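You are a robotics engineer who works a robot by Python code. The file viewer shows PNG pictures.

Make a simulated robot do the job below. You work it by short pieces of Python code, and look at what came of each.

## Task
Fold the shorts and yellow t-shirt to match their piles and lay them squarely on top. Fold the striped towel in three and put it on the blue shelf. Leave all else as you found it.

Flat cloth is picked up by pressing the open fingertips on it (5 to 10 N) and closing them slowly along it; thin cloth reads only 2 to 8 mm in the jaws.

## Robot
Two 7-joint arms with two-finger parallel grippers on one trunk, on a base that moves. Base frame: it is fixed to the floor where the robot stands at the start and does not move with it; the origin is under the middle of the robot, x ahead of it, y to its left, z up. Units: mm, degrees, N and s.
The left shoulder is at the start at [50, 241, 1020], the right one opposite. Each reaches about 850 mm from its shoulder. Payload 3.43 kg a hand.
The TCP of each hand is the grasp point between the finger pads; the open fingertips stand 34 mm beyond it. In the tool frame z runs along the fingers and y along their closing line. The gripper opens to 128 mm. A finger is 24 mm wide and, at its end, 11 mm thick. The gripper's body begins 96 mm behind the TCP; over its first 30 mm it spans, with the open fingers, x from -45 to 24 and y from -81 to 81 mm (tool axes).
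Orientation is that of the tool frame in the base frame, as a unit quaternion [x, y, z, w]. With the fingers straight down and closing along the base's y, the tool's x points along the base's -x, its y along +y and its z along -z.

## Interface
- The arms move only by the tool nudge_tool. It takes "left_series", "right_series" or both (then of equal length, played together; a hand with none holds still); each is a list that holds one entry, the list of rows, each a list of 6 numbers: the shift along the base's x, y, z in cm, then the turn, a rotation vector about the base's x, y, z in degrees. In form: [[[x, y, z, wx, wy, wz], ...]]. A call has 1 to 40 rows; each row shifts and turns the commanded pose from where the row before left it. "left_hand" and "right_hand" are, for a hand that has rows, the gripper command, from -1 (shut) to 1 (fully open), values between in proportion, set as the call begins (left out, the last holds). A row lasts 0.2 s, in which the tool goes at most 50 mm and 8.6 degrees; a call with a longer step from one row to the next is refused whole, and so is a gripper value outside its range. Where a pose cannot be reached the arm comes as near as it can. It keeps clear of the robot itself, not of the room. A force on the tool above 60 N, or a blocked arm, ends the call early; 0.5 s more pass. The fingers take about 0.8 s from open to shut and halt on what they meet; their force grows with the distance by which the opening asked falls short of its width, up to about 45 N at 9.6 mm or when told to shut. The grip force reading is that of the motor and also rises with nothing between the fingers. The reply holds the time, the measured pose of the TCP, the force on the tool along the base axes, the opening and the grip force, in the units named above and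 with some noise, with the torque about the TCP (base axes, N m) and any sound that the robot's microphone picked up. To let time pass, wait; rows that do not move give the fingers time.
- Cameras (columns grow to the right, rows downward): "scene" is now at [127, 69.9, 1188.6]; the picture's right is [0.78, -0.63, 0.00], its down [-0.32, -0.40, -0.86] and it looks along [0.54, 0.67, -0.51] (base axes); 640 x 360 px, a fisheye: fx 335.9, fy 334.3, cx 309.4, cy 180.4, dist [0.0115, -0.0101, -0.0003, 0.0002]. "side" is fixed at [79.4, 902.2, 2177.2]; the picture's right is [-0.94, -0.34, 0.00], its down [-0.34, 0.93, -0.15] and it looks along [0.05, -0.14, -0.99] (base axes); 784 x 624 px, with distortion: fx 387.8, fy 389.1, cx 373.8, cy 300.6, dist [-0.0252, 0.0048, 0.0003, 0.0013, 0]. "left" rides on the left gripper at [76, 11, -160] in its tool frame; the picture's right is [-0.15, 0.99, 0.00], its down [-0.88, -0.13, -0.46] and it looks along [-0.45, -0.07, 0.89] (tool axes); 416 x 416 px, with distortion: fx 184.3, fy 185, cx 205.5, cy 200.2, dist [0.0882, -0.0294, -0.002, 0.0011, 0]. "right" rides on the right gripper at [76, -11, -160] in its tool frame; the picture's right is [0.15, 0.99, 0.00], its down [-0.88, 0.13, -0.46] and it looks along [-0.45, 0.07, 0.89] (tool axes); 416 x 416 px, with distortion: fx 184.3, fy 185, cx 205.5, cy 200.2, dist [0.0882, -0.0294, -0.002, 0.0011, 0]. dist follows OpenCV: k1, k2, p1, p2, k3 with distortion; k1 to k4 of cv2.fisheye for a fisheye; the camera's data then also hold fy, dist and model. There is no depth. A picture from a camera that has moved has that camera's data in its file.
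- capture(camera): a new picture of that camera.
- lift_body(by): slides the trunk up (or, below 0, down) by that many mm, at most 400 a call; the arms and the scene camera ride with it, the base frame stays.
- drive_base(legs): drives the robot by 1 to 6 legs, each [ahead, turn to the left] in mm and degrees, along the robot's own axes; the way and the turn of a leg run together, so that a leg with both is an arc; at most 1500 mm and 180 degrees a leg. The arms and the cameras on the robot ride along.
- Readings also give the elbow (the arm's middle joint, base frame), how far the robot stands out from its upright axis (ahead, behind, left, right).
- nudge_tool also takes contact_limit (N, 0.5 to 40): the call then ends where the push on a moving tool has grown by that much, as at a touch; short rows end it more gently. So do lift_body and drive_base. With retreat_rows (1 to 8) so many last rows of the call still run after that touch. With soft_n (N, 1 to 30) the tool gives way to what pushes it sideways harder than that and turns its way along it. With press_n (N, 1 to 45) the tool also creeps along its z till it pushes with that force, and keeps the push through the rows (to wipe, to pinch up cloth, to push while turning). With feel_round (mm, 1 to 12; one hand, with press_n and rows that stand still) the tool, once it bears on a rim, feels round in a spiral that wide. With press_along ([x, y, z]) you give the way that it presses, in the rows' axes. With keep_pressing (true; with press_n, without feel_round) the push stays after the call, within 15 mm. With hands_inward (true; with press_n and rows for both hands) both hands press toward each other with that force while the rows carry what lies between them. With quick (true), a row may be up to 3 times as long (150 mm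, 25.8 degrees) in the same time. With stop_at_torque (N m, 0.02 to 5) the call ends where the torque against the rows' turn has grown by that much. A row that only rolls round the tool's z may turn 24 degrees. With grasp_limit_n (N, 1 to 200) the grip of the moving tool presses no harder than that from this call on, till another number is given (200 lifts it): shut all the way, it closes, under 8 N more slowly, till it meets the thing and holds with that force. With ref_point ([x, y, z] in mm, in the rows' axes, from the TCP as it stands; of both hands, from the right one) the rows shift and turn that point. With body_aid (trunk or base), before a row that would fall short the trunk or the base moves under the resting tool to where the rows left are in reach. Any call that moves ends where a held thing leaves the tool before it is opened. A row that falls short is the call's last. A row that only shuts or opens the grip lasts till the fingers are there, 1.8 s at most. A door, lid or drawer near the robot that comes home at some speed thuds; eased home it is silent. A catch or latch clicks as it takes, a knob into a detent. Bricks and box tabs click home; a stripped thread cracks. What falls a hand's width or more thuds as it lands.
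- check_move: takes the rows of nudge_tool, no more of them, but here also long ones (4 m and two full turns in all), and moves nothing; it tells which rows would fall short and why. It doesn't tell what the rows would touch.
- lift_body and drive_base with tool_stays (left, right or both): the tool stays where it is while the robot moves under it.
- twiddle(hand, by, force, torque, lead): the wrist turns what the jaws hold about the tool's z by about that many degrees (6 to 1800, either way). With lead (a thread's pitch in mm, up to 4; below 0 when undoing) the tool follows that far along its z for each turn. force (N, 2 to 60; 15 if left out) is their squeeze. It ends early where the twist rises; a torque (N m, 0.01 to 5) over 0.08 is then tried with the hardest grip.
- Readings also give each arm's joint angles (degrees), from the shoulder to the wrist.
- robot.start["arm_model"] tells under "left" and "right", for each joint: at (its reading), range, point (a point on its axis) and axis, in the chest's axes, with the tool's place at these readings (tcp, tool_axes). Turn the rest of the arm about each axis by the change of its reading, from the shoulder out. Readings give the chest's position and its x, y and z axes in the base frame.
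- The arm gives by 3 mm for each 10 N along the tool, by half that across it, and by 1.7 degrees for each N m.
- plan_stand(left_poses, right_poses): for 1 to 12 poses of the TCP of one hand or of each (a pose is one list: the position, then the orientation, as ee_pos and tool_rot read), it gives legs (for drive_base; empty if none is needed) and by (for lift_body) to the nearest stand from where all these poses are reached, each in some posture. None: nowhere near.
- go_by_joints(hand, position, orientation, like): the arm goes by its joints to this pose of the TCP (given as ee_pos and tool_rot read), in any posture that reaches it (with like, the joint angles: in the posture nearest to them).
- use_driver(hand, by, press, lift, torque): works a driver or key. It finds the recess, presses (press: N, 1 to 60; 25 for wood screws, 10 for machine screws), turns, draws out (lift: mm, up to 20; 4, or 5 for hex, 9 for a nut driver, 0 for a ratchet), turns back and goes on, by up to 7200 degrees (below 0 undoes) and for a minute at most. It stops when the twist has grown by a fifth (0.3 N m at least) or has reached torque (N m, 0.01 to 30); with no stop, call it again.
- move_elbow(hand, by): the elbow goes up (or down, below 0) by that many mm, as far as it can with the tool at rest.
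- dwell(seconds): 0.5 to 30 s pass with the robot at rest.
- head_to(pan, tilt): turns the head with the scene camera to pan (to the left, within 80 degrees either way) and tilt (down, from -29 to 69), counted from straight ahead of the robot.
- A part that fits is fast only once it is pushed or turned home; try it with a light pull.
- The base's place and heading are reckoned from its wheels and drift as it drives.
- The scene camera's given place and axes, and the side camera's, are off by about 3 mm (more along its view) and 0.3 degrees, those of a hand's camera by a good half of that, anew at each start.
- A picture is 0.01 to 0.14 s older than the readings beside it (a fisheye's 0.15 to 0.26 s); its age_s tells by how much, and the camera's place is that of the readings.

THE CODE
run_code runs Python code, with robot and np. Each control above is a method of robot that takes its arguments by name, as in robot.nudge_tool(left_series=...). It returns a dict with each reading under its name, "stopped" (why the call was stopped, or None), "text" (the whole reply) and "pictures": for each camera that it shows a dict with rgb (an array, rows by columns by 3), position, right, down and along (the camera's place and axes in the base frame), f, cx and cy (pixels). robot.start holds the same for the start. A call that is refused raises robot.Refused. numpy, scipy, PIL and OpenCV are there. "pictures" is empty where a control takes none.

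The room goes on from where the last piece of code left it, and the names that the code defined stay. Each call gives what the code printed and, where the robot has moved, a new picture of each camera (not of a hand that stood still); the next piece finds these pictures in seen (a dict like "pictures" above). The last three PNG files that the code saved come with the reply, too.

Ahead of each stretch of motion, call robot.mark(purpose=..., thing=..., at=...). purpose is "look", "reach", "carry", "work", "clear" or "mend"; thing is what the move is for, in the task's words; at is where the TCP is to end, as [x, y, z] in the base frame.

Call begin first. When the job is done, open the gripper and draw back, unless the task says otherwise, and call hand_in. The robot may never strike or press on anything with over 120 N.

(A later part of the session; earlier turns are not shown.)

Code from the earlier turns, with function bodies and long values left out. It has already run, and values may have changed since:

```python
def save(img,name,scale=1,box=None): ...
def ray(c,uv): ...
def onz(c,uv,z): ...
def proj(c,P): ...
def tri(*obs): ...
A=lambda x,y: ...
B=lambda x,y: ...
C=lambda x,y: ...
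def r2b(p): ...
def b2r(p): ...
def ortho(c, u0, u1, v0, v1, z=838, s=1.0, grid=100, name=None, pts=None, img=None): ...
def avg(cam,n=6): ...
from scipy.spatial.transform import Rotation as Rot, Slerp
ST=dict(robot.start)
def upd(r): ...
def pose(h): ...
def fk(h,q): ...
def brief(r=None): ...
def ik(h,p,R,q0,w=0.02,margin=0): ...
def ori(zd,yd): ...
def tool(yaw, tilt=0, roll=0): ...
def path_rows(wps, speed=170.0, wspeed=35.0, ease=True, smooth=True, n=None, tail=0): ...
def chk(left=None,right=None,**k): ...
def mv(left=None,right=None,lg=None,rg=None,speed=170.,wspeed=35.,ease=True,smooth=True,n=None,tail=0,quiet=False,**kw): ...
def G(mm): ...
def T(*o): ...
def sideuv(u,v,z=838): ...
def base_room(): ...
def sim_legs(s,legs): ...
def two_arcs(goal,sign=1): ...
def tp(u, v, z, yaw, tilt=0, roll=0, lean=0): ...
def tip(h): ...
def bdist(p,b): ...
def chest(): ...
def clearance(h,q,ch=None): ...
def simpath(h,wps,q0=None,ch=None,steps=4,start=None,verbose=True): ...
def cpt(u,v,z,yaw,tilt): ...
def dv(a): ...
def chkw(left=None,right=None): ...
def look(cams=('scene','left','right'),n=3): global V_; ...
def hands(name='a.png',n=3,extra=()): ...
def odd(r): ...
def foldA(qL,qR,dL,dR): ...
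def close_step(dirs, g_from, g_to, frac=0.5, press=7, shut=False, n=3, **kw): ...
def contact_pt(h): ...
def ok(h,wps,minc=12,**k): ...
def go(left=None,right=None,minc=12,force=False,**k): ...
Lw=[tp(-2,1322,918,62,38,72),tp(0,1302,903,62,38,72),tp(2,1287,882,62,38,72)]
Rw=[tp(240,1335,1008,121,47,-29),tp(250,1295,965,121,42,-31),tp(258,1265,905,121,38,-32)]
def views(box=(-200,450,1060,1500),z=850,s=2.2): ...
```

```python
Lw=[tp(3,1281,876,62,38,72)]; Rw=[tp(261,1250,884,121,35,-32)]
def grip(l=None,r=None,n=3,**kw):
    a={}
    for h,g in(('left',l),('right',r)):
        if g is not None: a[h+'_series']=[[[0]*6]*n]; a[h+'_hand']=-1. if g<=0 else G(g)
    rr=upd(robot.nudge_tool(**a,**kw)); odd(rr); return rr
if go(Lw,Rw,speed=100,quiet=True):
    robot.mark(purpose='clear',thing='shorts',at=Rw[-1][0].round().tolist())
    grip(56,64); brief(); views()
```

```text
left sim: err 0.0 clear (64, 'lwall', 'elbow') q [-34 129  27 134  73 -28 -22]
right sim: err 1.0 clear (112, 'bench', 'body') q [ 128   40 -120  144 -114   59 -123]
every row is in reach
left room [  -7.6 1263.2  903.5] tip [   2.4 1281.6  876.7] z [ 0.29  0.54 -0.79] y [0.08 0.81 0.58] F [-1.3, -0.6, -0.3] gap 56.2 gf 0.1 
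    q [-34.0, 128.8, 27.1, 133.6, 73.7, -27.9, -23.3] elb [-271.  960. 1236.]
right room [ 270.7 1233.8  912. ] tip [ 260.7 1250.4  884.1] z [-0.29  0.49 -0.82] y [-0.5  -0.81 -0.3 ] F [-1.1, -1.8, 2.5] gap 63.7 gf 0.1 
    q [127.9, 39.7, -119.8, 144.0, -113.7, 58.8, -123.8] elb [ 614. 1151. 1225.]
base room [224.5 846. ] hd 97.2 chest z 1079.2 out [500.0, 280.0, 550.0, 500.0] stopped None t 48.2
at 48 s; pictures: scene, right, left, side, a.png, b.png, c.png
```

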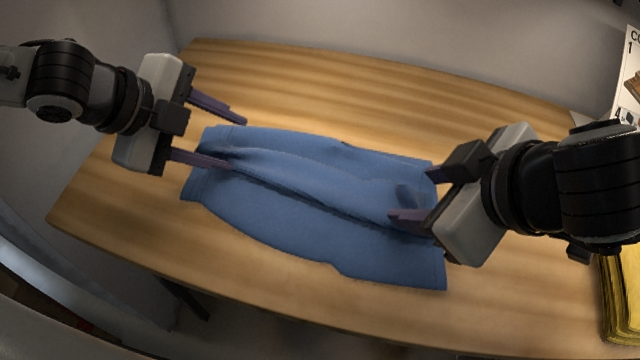

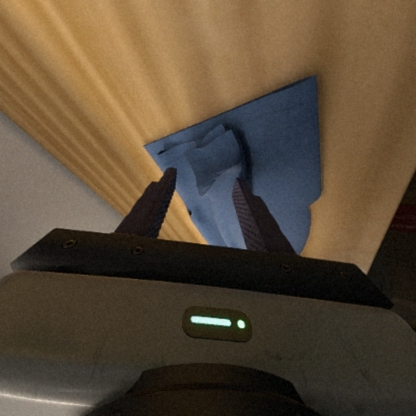

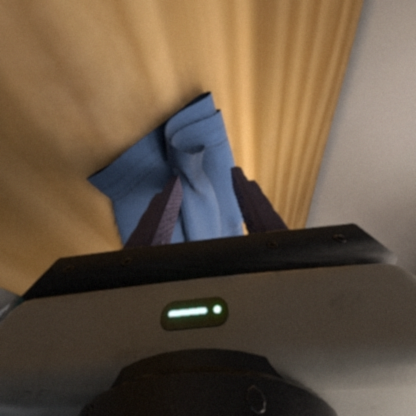

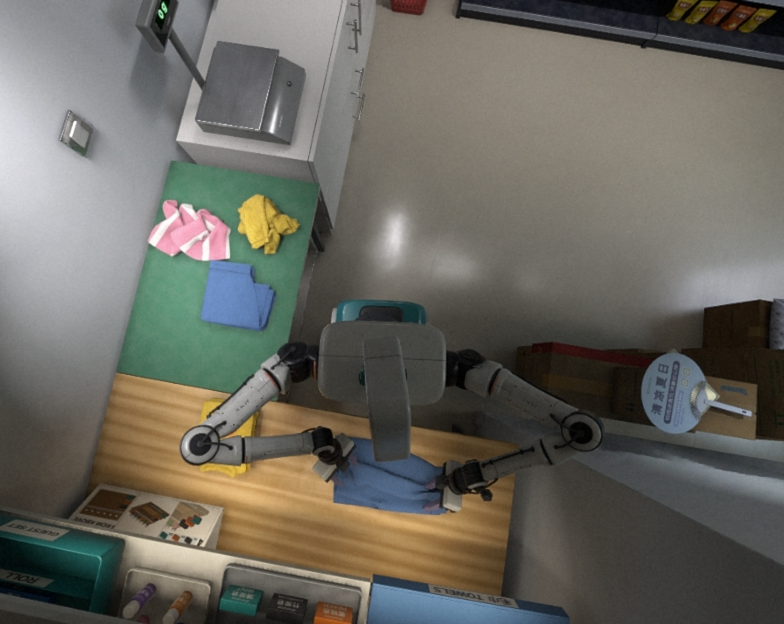

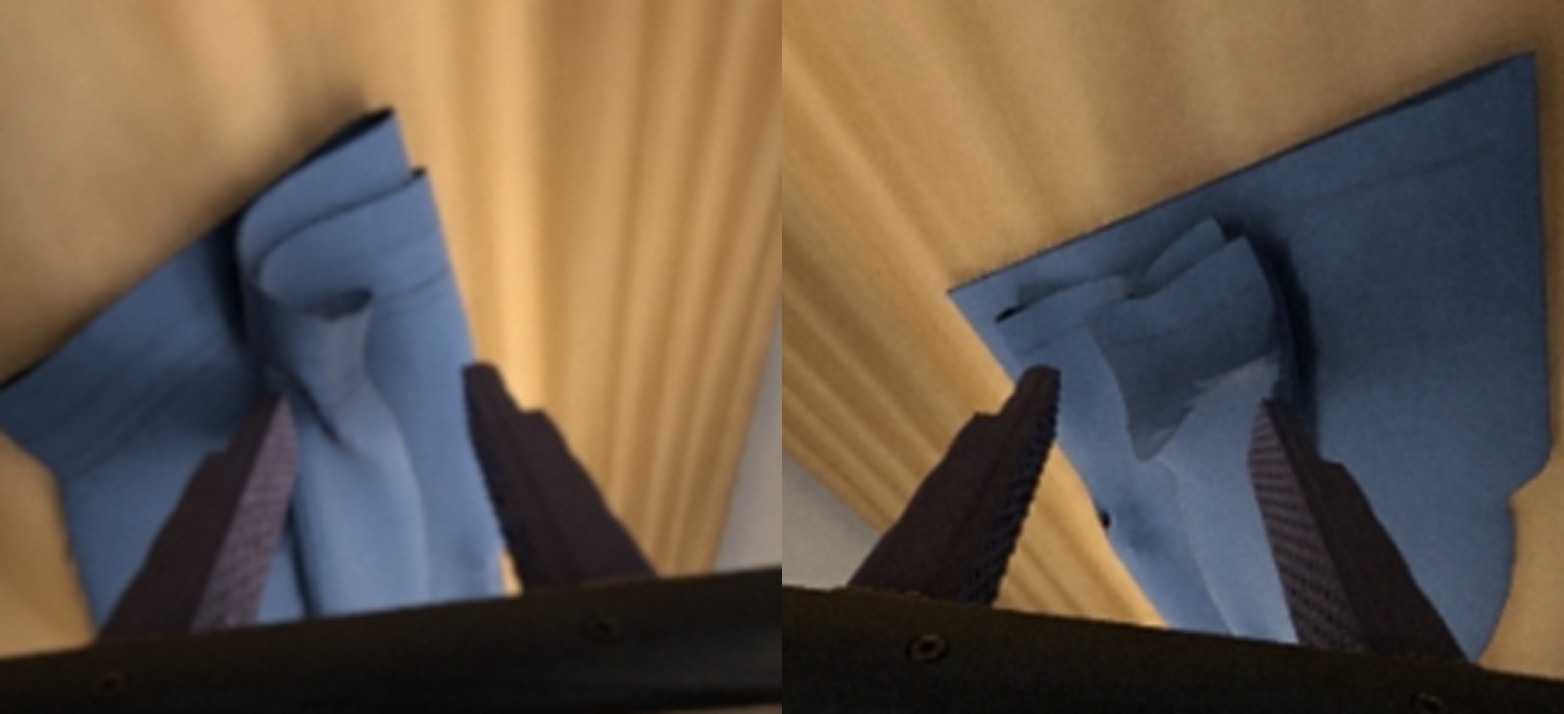

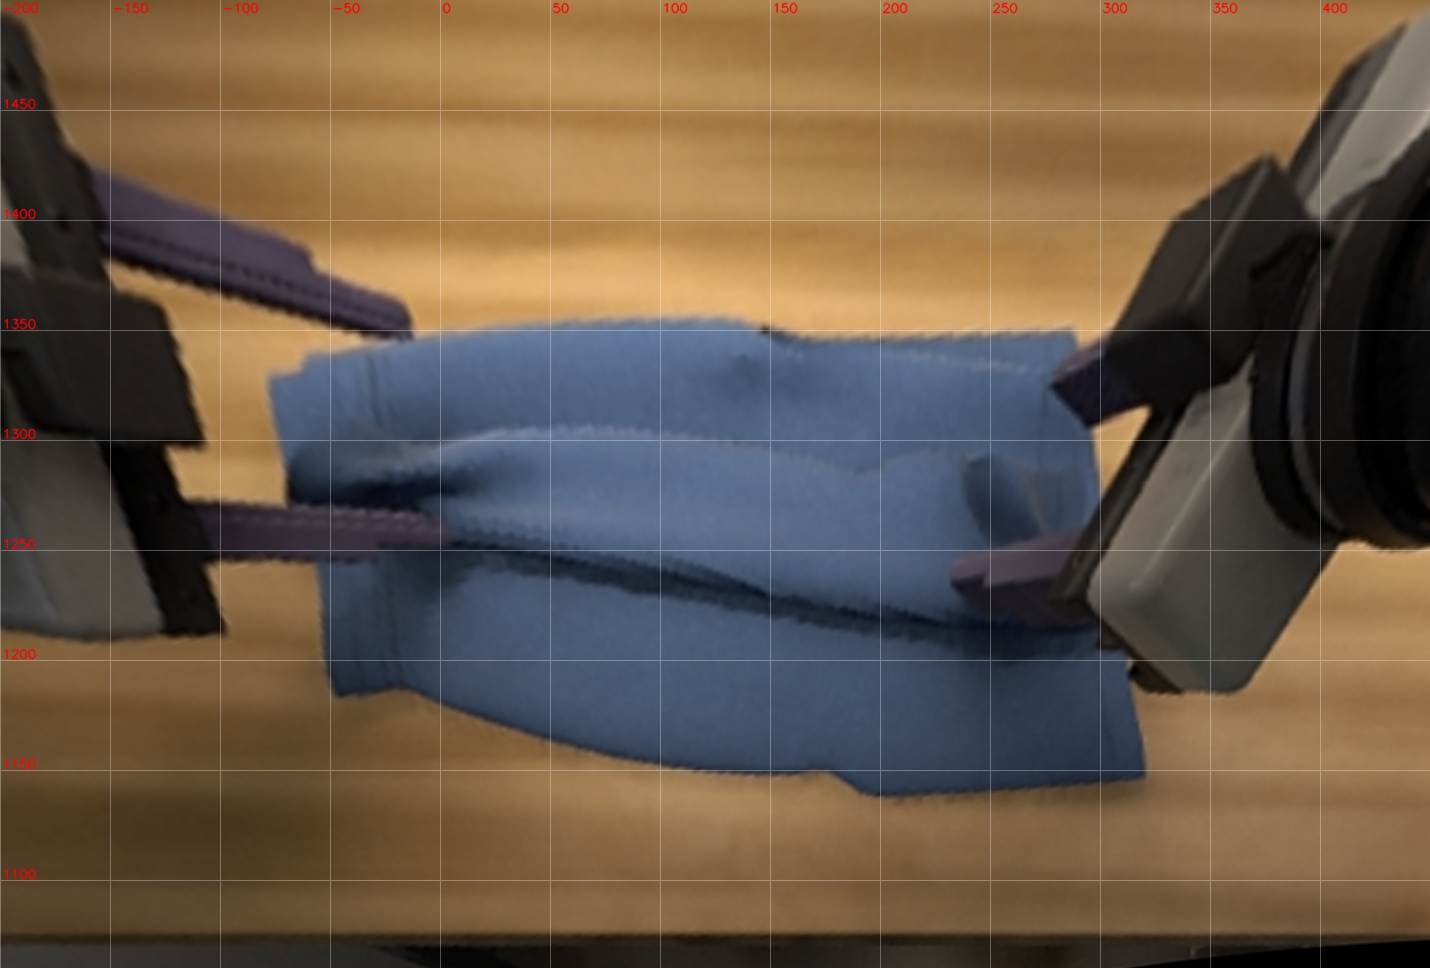

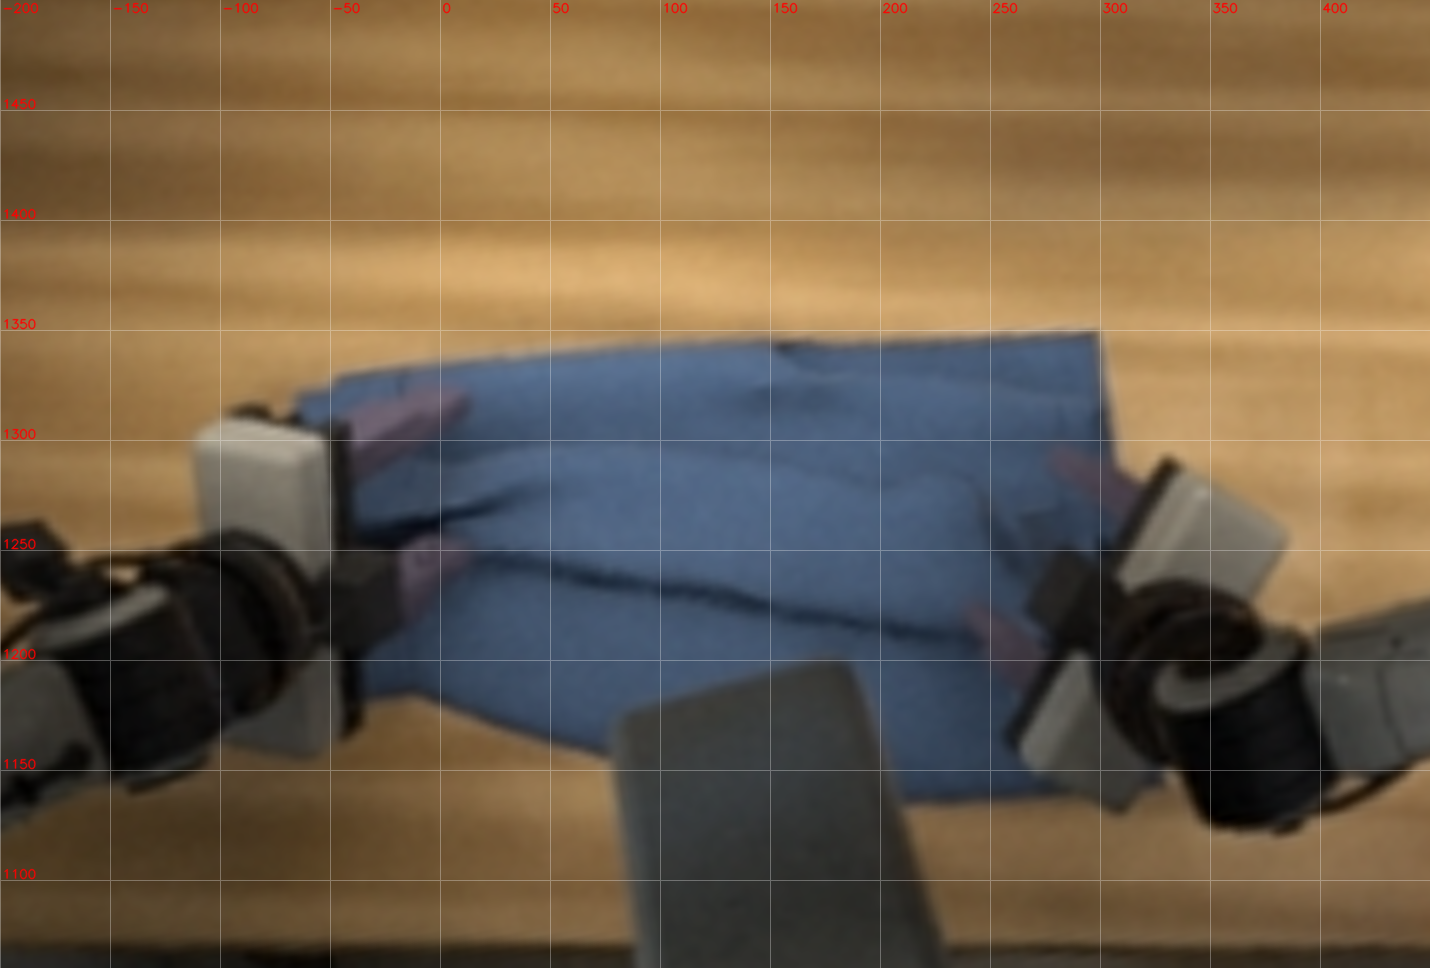

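```python
Lw=[tp(8,1300,915,65,26,45),tp(14,1322,885,90,2,0),tp(14,1322,848,90,0,0)]
Rw=[tp(245,1280,925,115,24,-15),tp(220,1316,890,90,0,0),tp(220,1316,847.5,90,-4,0)]
Ls=[tp(20,1240,850,90,0,0),tp(28,1160,850,90,0,0)]; Rs=[tp(228,1230,850,90,-4,0),tp(238,1135,850,90,-4,0)]
simpath('left',Lw+Ls); simpath('right',Rw+Rs); chkw(Lw+Ls,Rw+Rs)
```

```text
left q [-35 139  39 120 108 -42 -15] err 0.0 elb [-232.  988. 1270.] (66, 'lwall', 'elbow')
left q [-66 147  71  93 108 -81  49] err 9.2 elb [-205. 1092. 1183.] (12, 'shelf', 'wrist')
left q [-66 147  64  94 109 -75  47] err 18.7 elb [-206. 1092. 1181.] (17, 'shelf', 'wrist')
left q [-63 143  64 111 108 -75  59] err 8.2 elb [-221. 1074. 1191.] (44, 'shelf', 'wrist')
left q [-58 138  64 128 107 -74  71] err 0.0 elb [-240. 1049. 1199.] (46, 'lwall', 'elbow')
right q [ 130   33 -112  125  -85   65 -123] err 0.0 elb [ 582. 1156. 1246.] (108, 'shelf', 'body')
right q [ 118   17 -113   89  -62   78 -109] err 0.0 elb [ 493. 1203. 1215.] (0, 'shelf', 'wrist')
right q [ 113   16 -115   86  -62   76 -112] err 0.0 elb [ 486. 1215. 1189.] (5, 'shelf', 'wrist')
right q [ 118   20 -115  106  -63   71  -97] err 0.0 elb [ 510. 1201. 1213.] (35, 'shelf', 'wrist')
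right q [ 123   20 -113  125  -63   65  -81] err 0.0 elb [ 513. 1188. 1237.] (98, 'shelf', 'wrist')
left hand would fall short: row 2, 3 (row 2: joint 1, 2 at its end (1 is at the shoulder); short by 6.0 mm and 8.0 degrees; another posture of the arm reaches the last pose; with body_aid the robot looks for a place from which the rows are in reach)
at 48 s; pictures: scene, side
```

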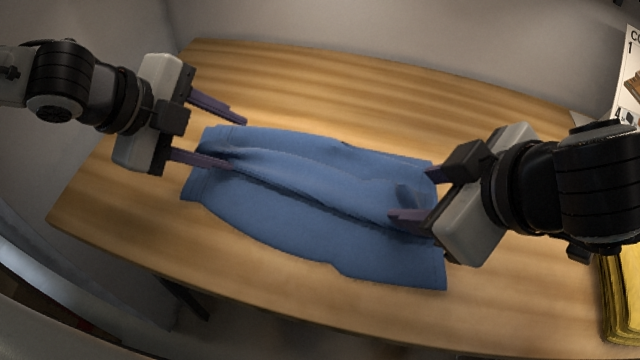

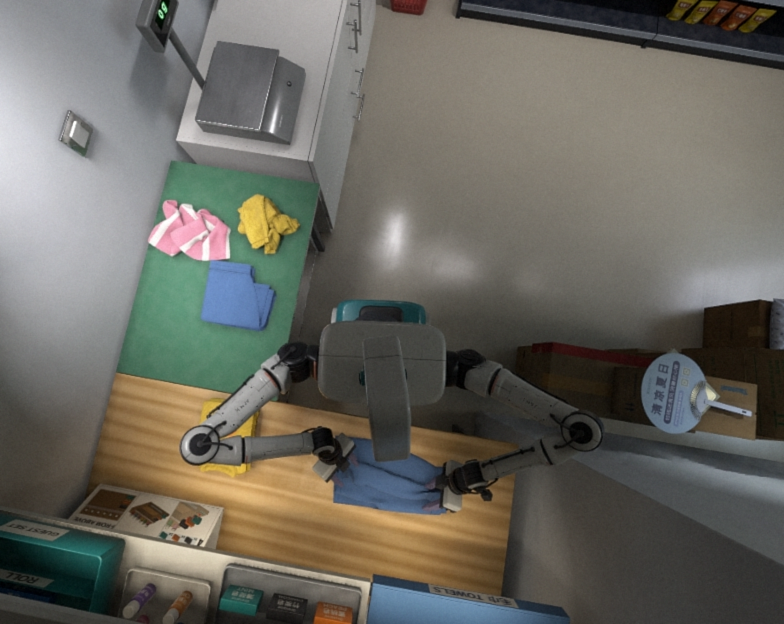

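```python
Lw=[tp(8,1300,912,65,28,45),tp(12,1322,882,90,12,0),tp(12,1322,849,90,12,0)]
Rw=[tp(245,1280,922,115,26,-15),tp(220,1316,885,90,9,0),tp(220,1316,848,90,8,0)]
robot.mark(purpose='mend',thing='shorts',at=Rw[-1][0].round().tolist())
if go(Lw,Rw,speed=110,lg=G(88),rg=G(88)): views()
```

```text
left sim: err 0.0 clear (49, 'shelf', 'wrist') q [-60 147  57 105 101 -64  57]
right sim: err 0.0 clear (40, 'shelf', 'wrist') q [ 117   17 -116   99  -74   69  -98]
every row is in reach
left room [  12.4 1314.4  882.3] tip [  12.3 1321.4  849. ] z [-0.    0.21 -0.98] y [-1.  0.  0.] F [-0.8, -0.1, 2.6] gap 88.2 gf 0.0 
    q [-60.2, 146.8, 58.0, 104.7, 100.6, -64.1, 57.3] elb [-206. 1080. 1204.]
right room [ 220.2 1309.9  881.8] tip [ 220.2 1314.8  848.1] z [ 0.    0.14 -0.99] y [-1. -0. -0.] F [-0.9, -1.0, 2.8] gap 87.8 gf 0.1 
    q [118.2, 16.8, -117.5, 99.5, -73.4, 67.7, -98.1] elb [ 495. 1204. 1214.]
base room [224.5 846. ] hd 97.2 chest z 1079.8 out [520.0, 280.0, 470.0, 380.0] stopped None t 52.5
at 53 s; pictures: scene, right, left, side, a.png, b.png, c.png
```

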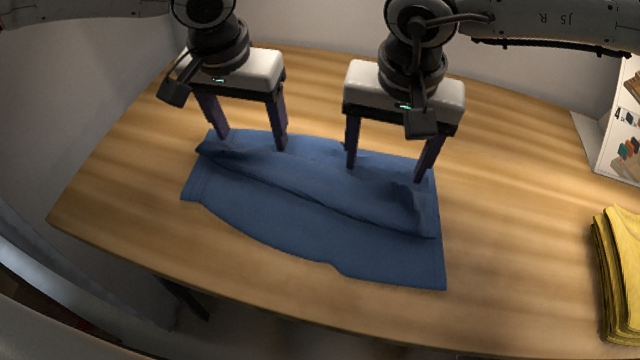

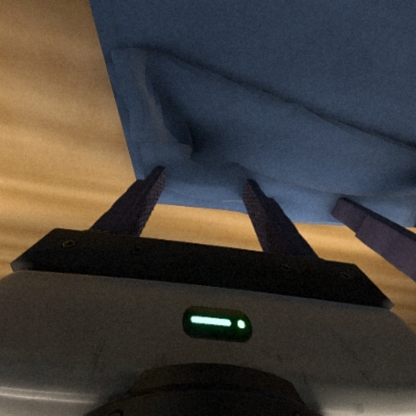

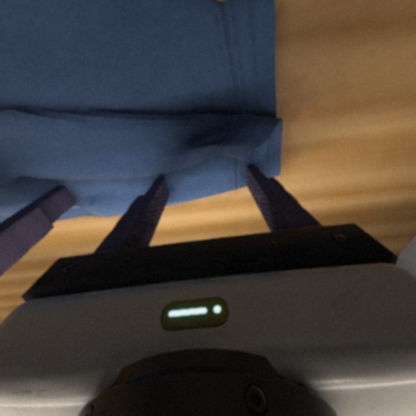

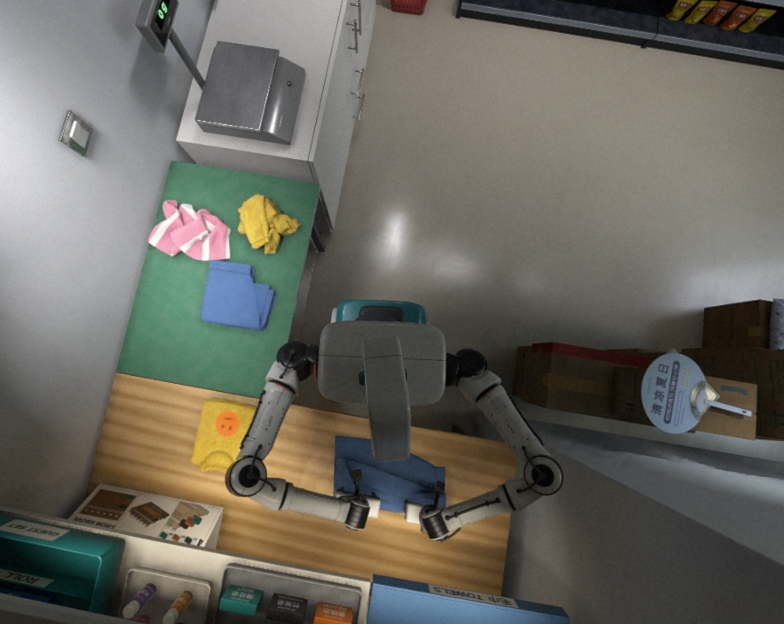

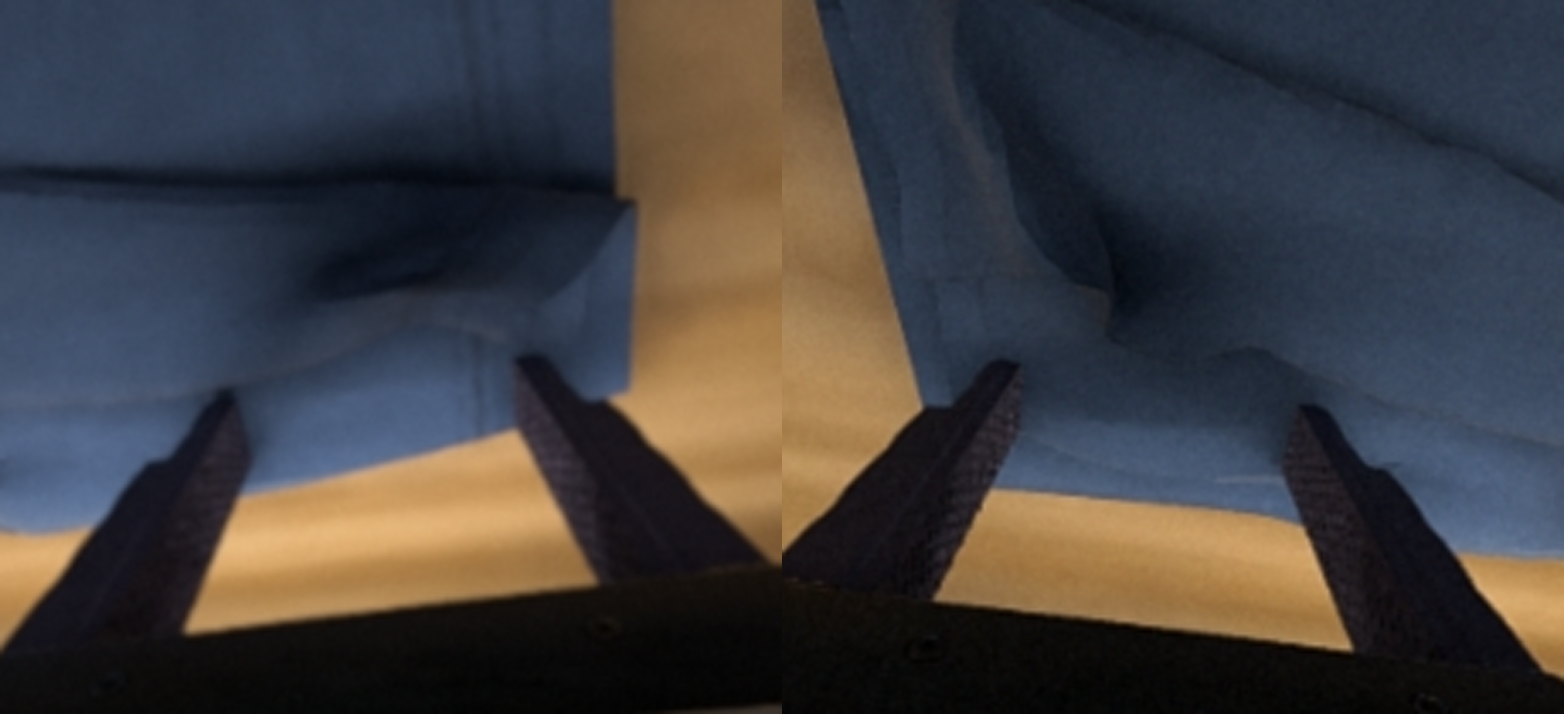

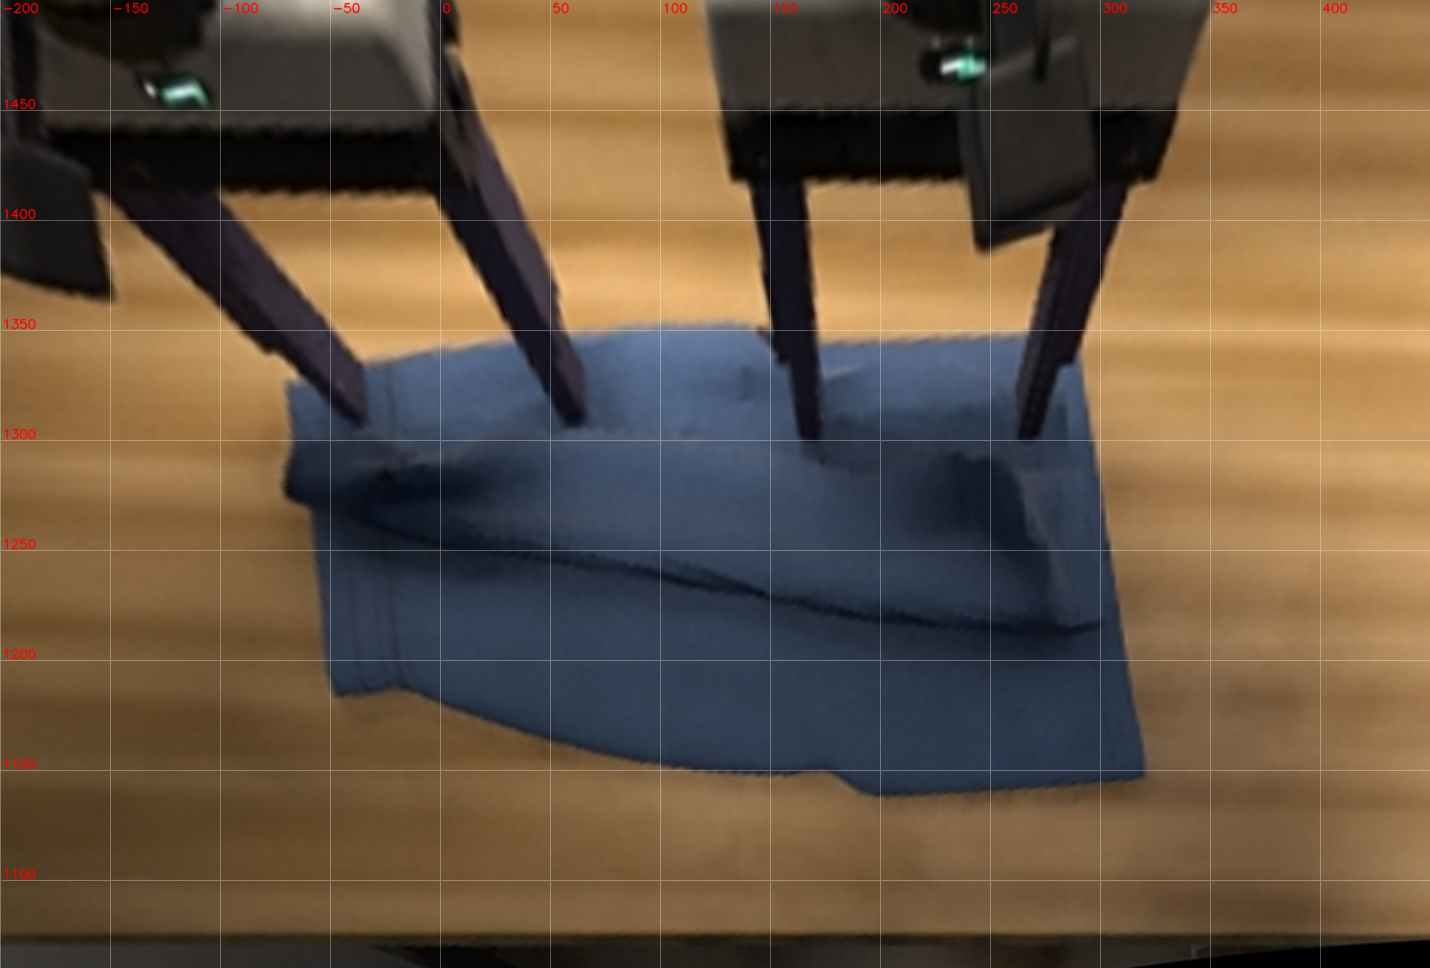

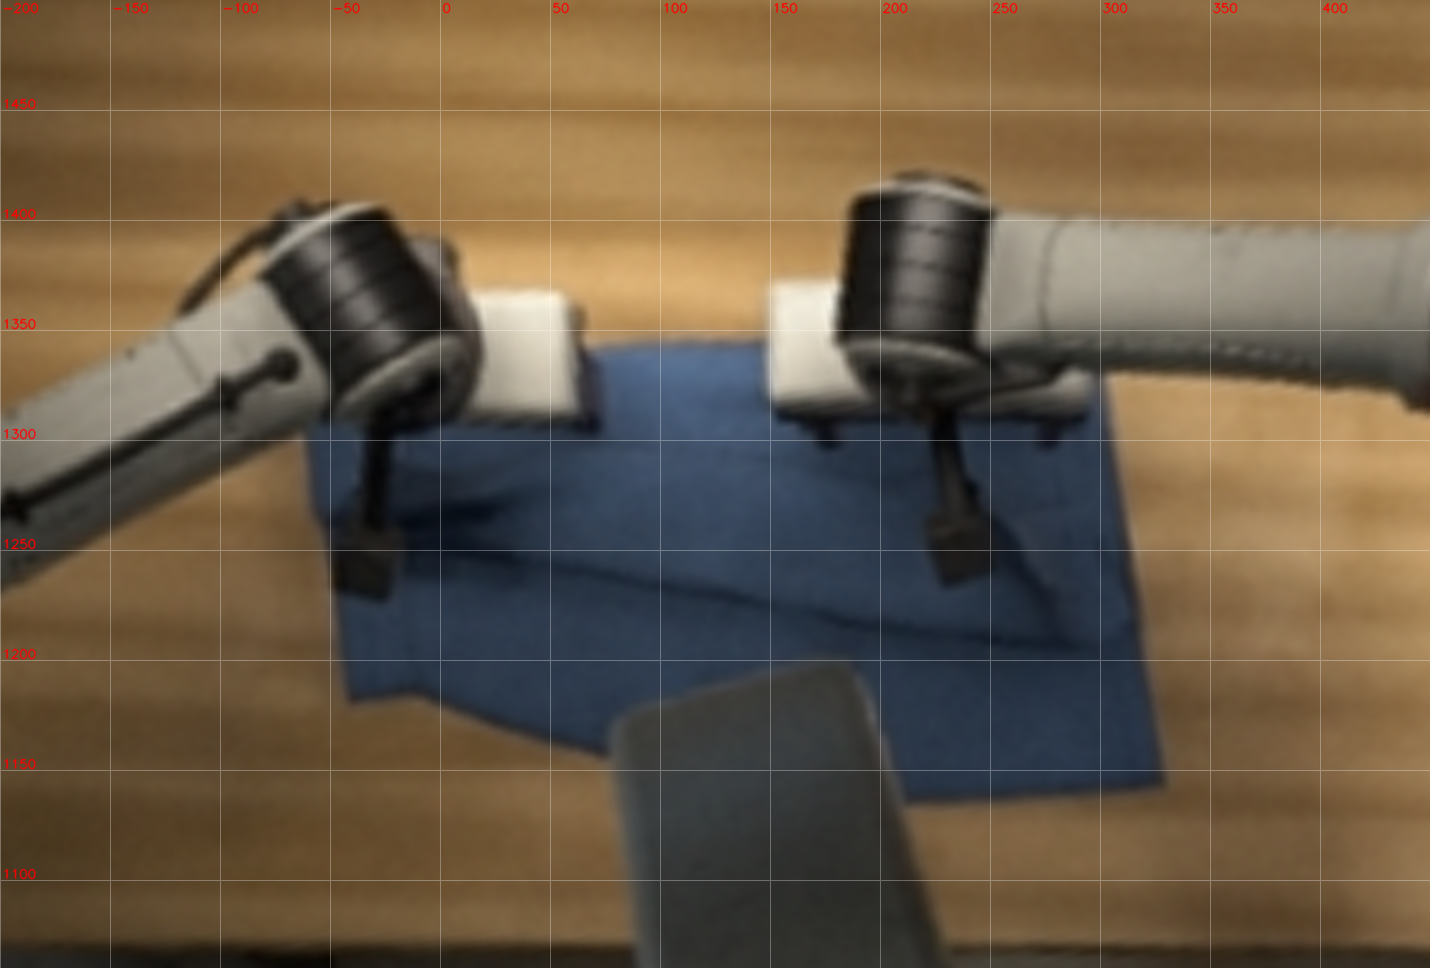

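```python
Lw=[tp(13,1308,851,90,12,0),tp(18,1270,852,90,11,0)]
Rw=[tp(222,1298,849.5,90,7,0),tp(227,1254,850.5,90,4,0)]
if go(Lw,Rw,speed=60): views()
```

```text
left sim: err 0.0 clear (66, 'lwall', 'elbow') q [-56 143  58 116 100 -65  64]
right sim: err 0.0 clear (63, 'shelf', 'wrist') q [ 120   19 -116  109  -70   68  -93]
every row is in reach
left room [  17.7 1264.2  885. ] tip [  17.7 1270.6  851.6] z [ 0.    0.19 -0.98] y [-1. -0. -0.] F [-0.9, 0.7, 1.0] gap 88.2 gf 0.1 
    q [-56.8, 143.2, 57.9, 115.4, 99.9, -65.0, 64.3] elb [-220. 1062. 1212.]
right room [ 227.4 1252.   884.5] tip [ 227.2 1254.5  850.6] z [-0.    0.07 -1.  ] y [-1. -0.  0.] F [-3.0, 1.3, 0.8] gap 87.8 gf 0.0 
    q [120.6, 19.1, -116.1, 109.0, -70.2, 67.7, -92.7] elb [ 508. 1196. 1224.]
base room [224.5 846. ] hd 97.2 chest z 1079.6 out [470.0, 280.0, 480.0, 390.0] stopped None t 54.4
at 55 s; pictures: scene, right, left, side, a.png, b.png, c.png
```

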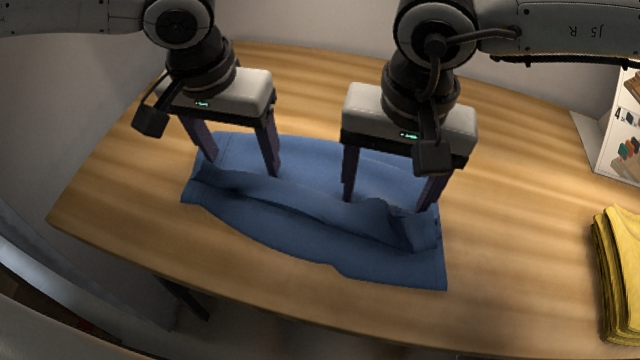

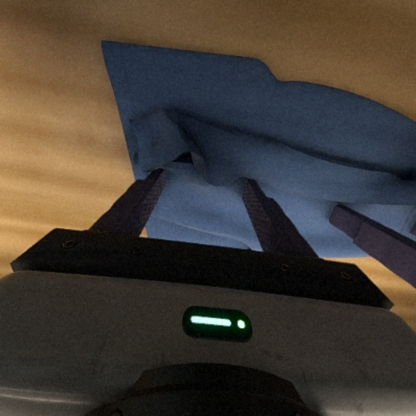

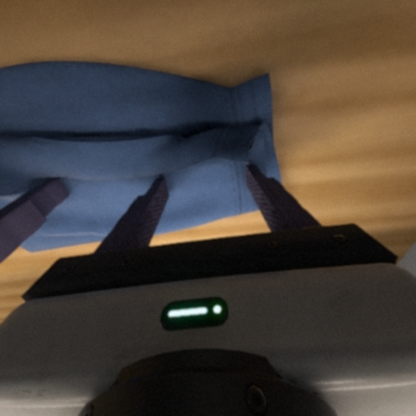

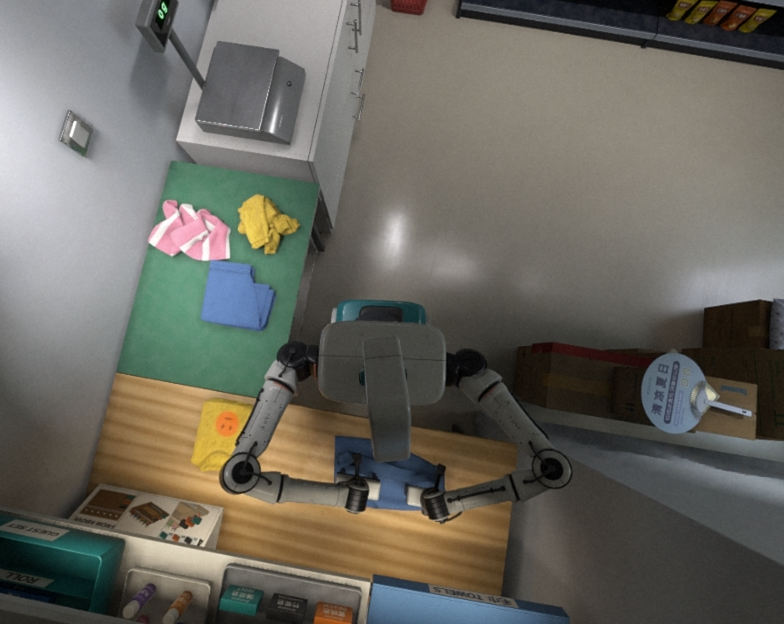

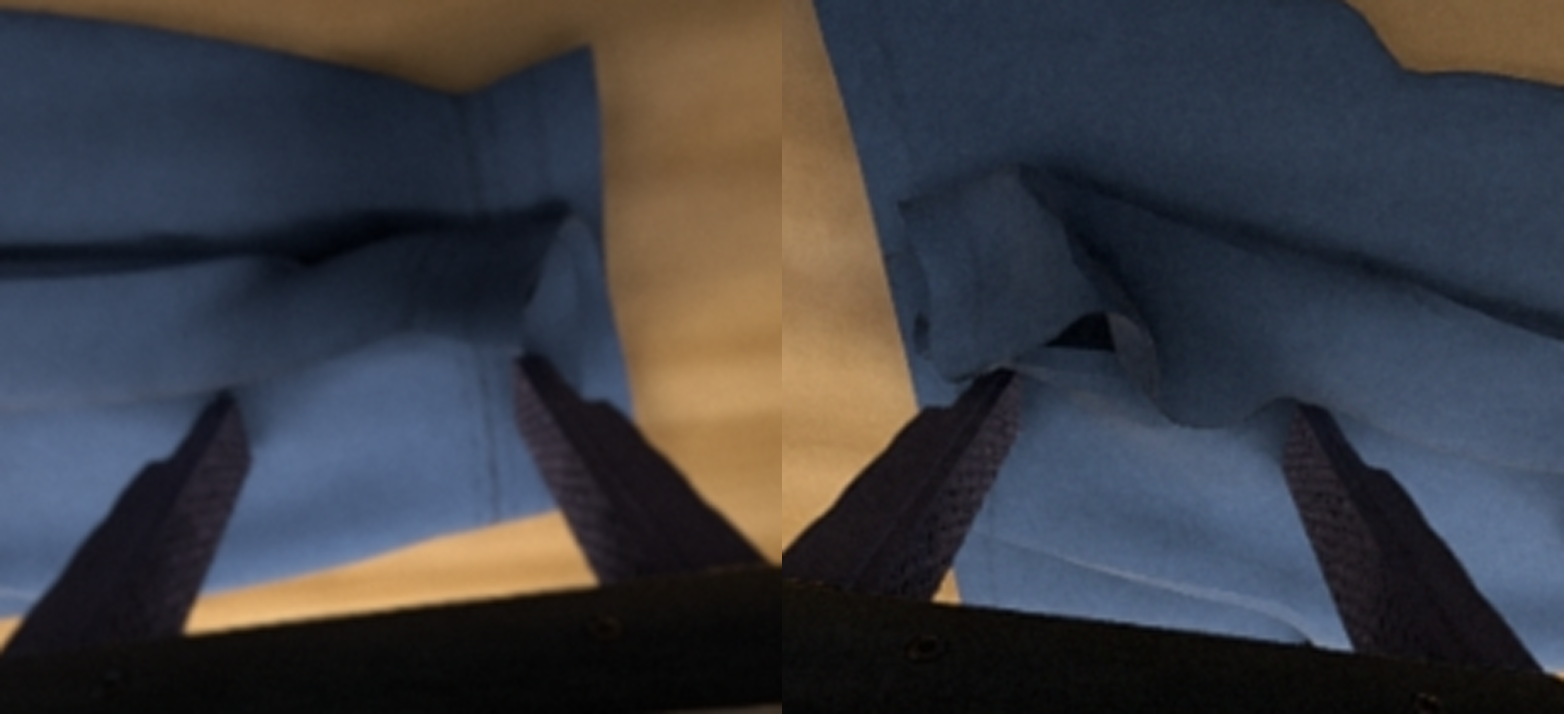

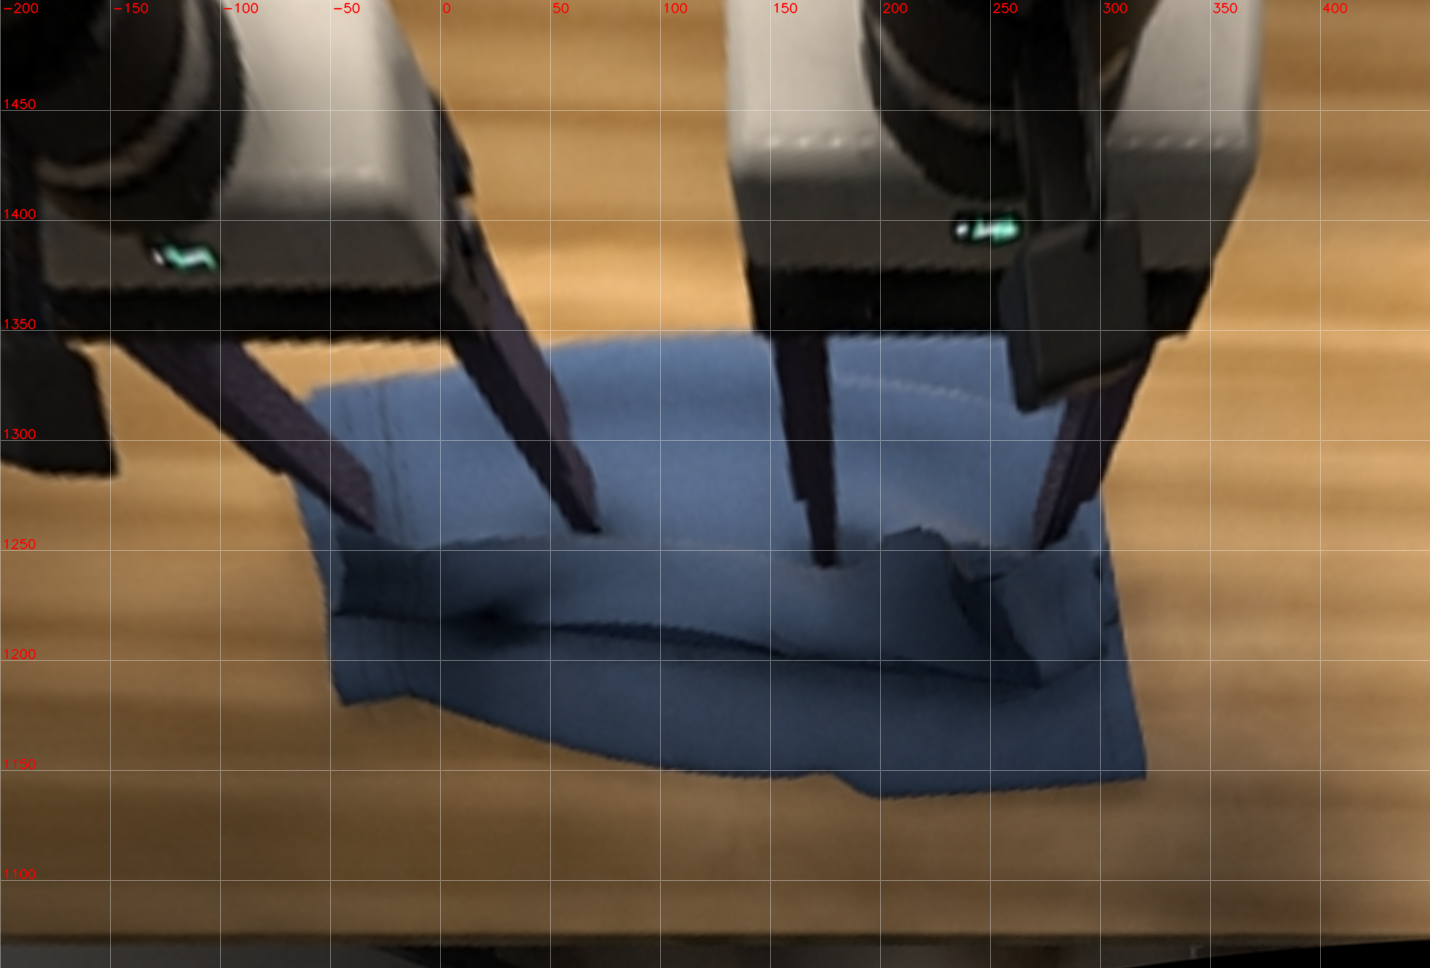

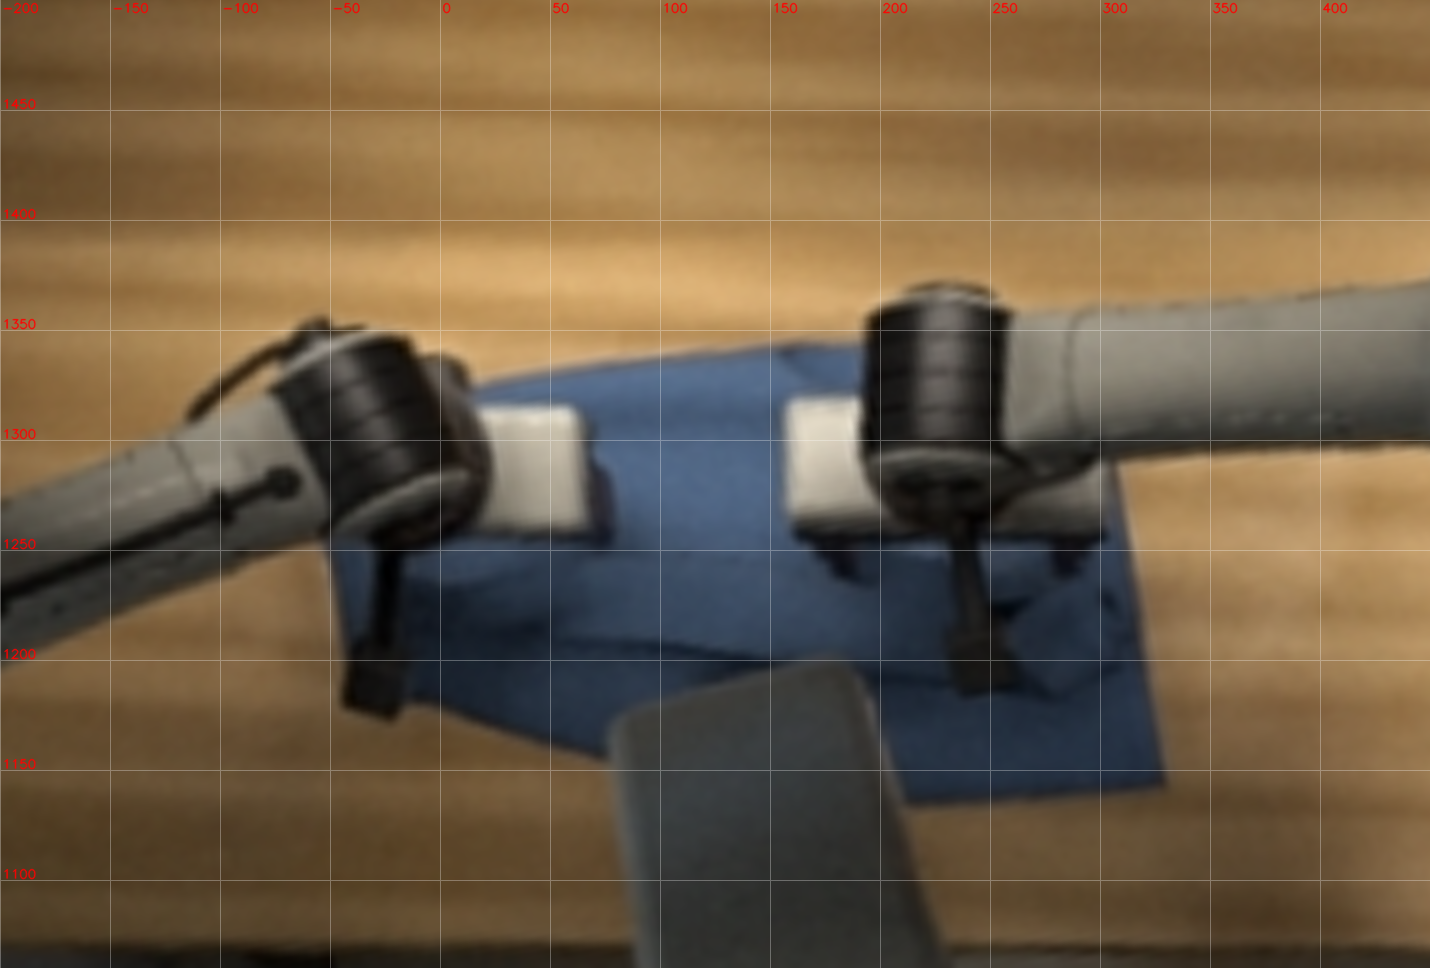

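```python
Lw=[tp(20,1245,857,90,9,0),tp(23,1210,862,90,4,0)]
Rw=[tp(231,1225,854,90,1,0),tp(236,1185,861,90,-4,0)]
if go(Lw,Rw,speed=60): views()
```

```text
left sim: err 0.0 clear (59, 'lwall', 'elbow') q [-54 141  60 121 107 -70  65]
right sim: err 0.0 clear (95, 'shelf', 'wrist') q [ 122   22 -113  116  -62   70  -90]
every row is in reach
left room [  23.5 1206.7  896.2] tip [  23.5 1209.3  862.3] z [ 0.    0.08 -1.  ] y [-1.  0. -0.] F [-0.2, 0.4, 0.6] gap 88.2 gf 0.1 
    q [-53.1, 141.4, 58.8, 121.8, 107.5, -69.0, 65.6] elb [-226. 1047. 1223.]
right room [ 235.5 1187.2  895.4] tip [ 235.7 1184.8  861.5] z [ 0.01 -0.07 -1.  ] y [-1.    0.   -0.01] F [-0.5, -0.3, 1.1] gap 87.8 gf 0.1 
    q [121.7, 21.3, -112.8, 115.3, -61.9, 69.9, -90.1] elb [ 519. 1192. 1228.]
base room [224.5 846. ] hd 97.2 chest z 1079.0 out [420.0, 280.0, 490.0, 400.0] stopped None t 56.5
at 57 s; pictures: scene, right, left, side, a.png, b.png, c.png
```

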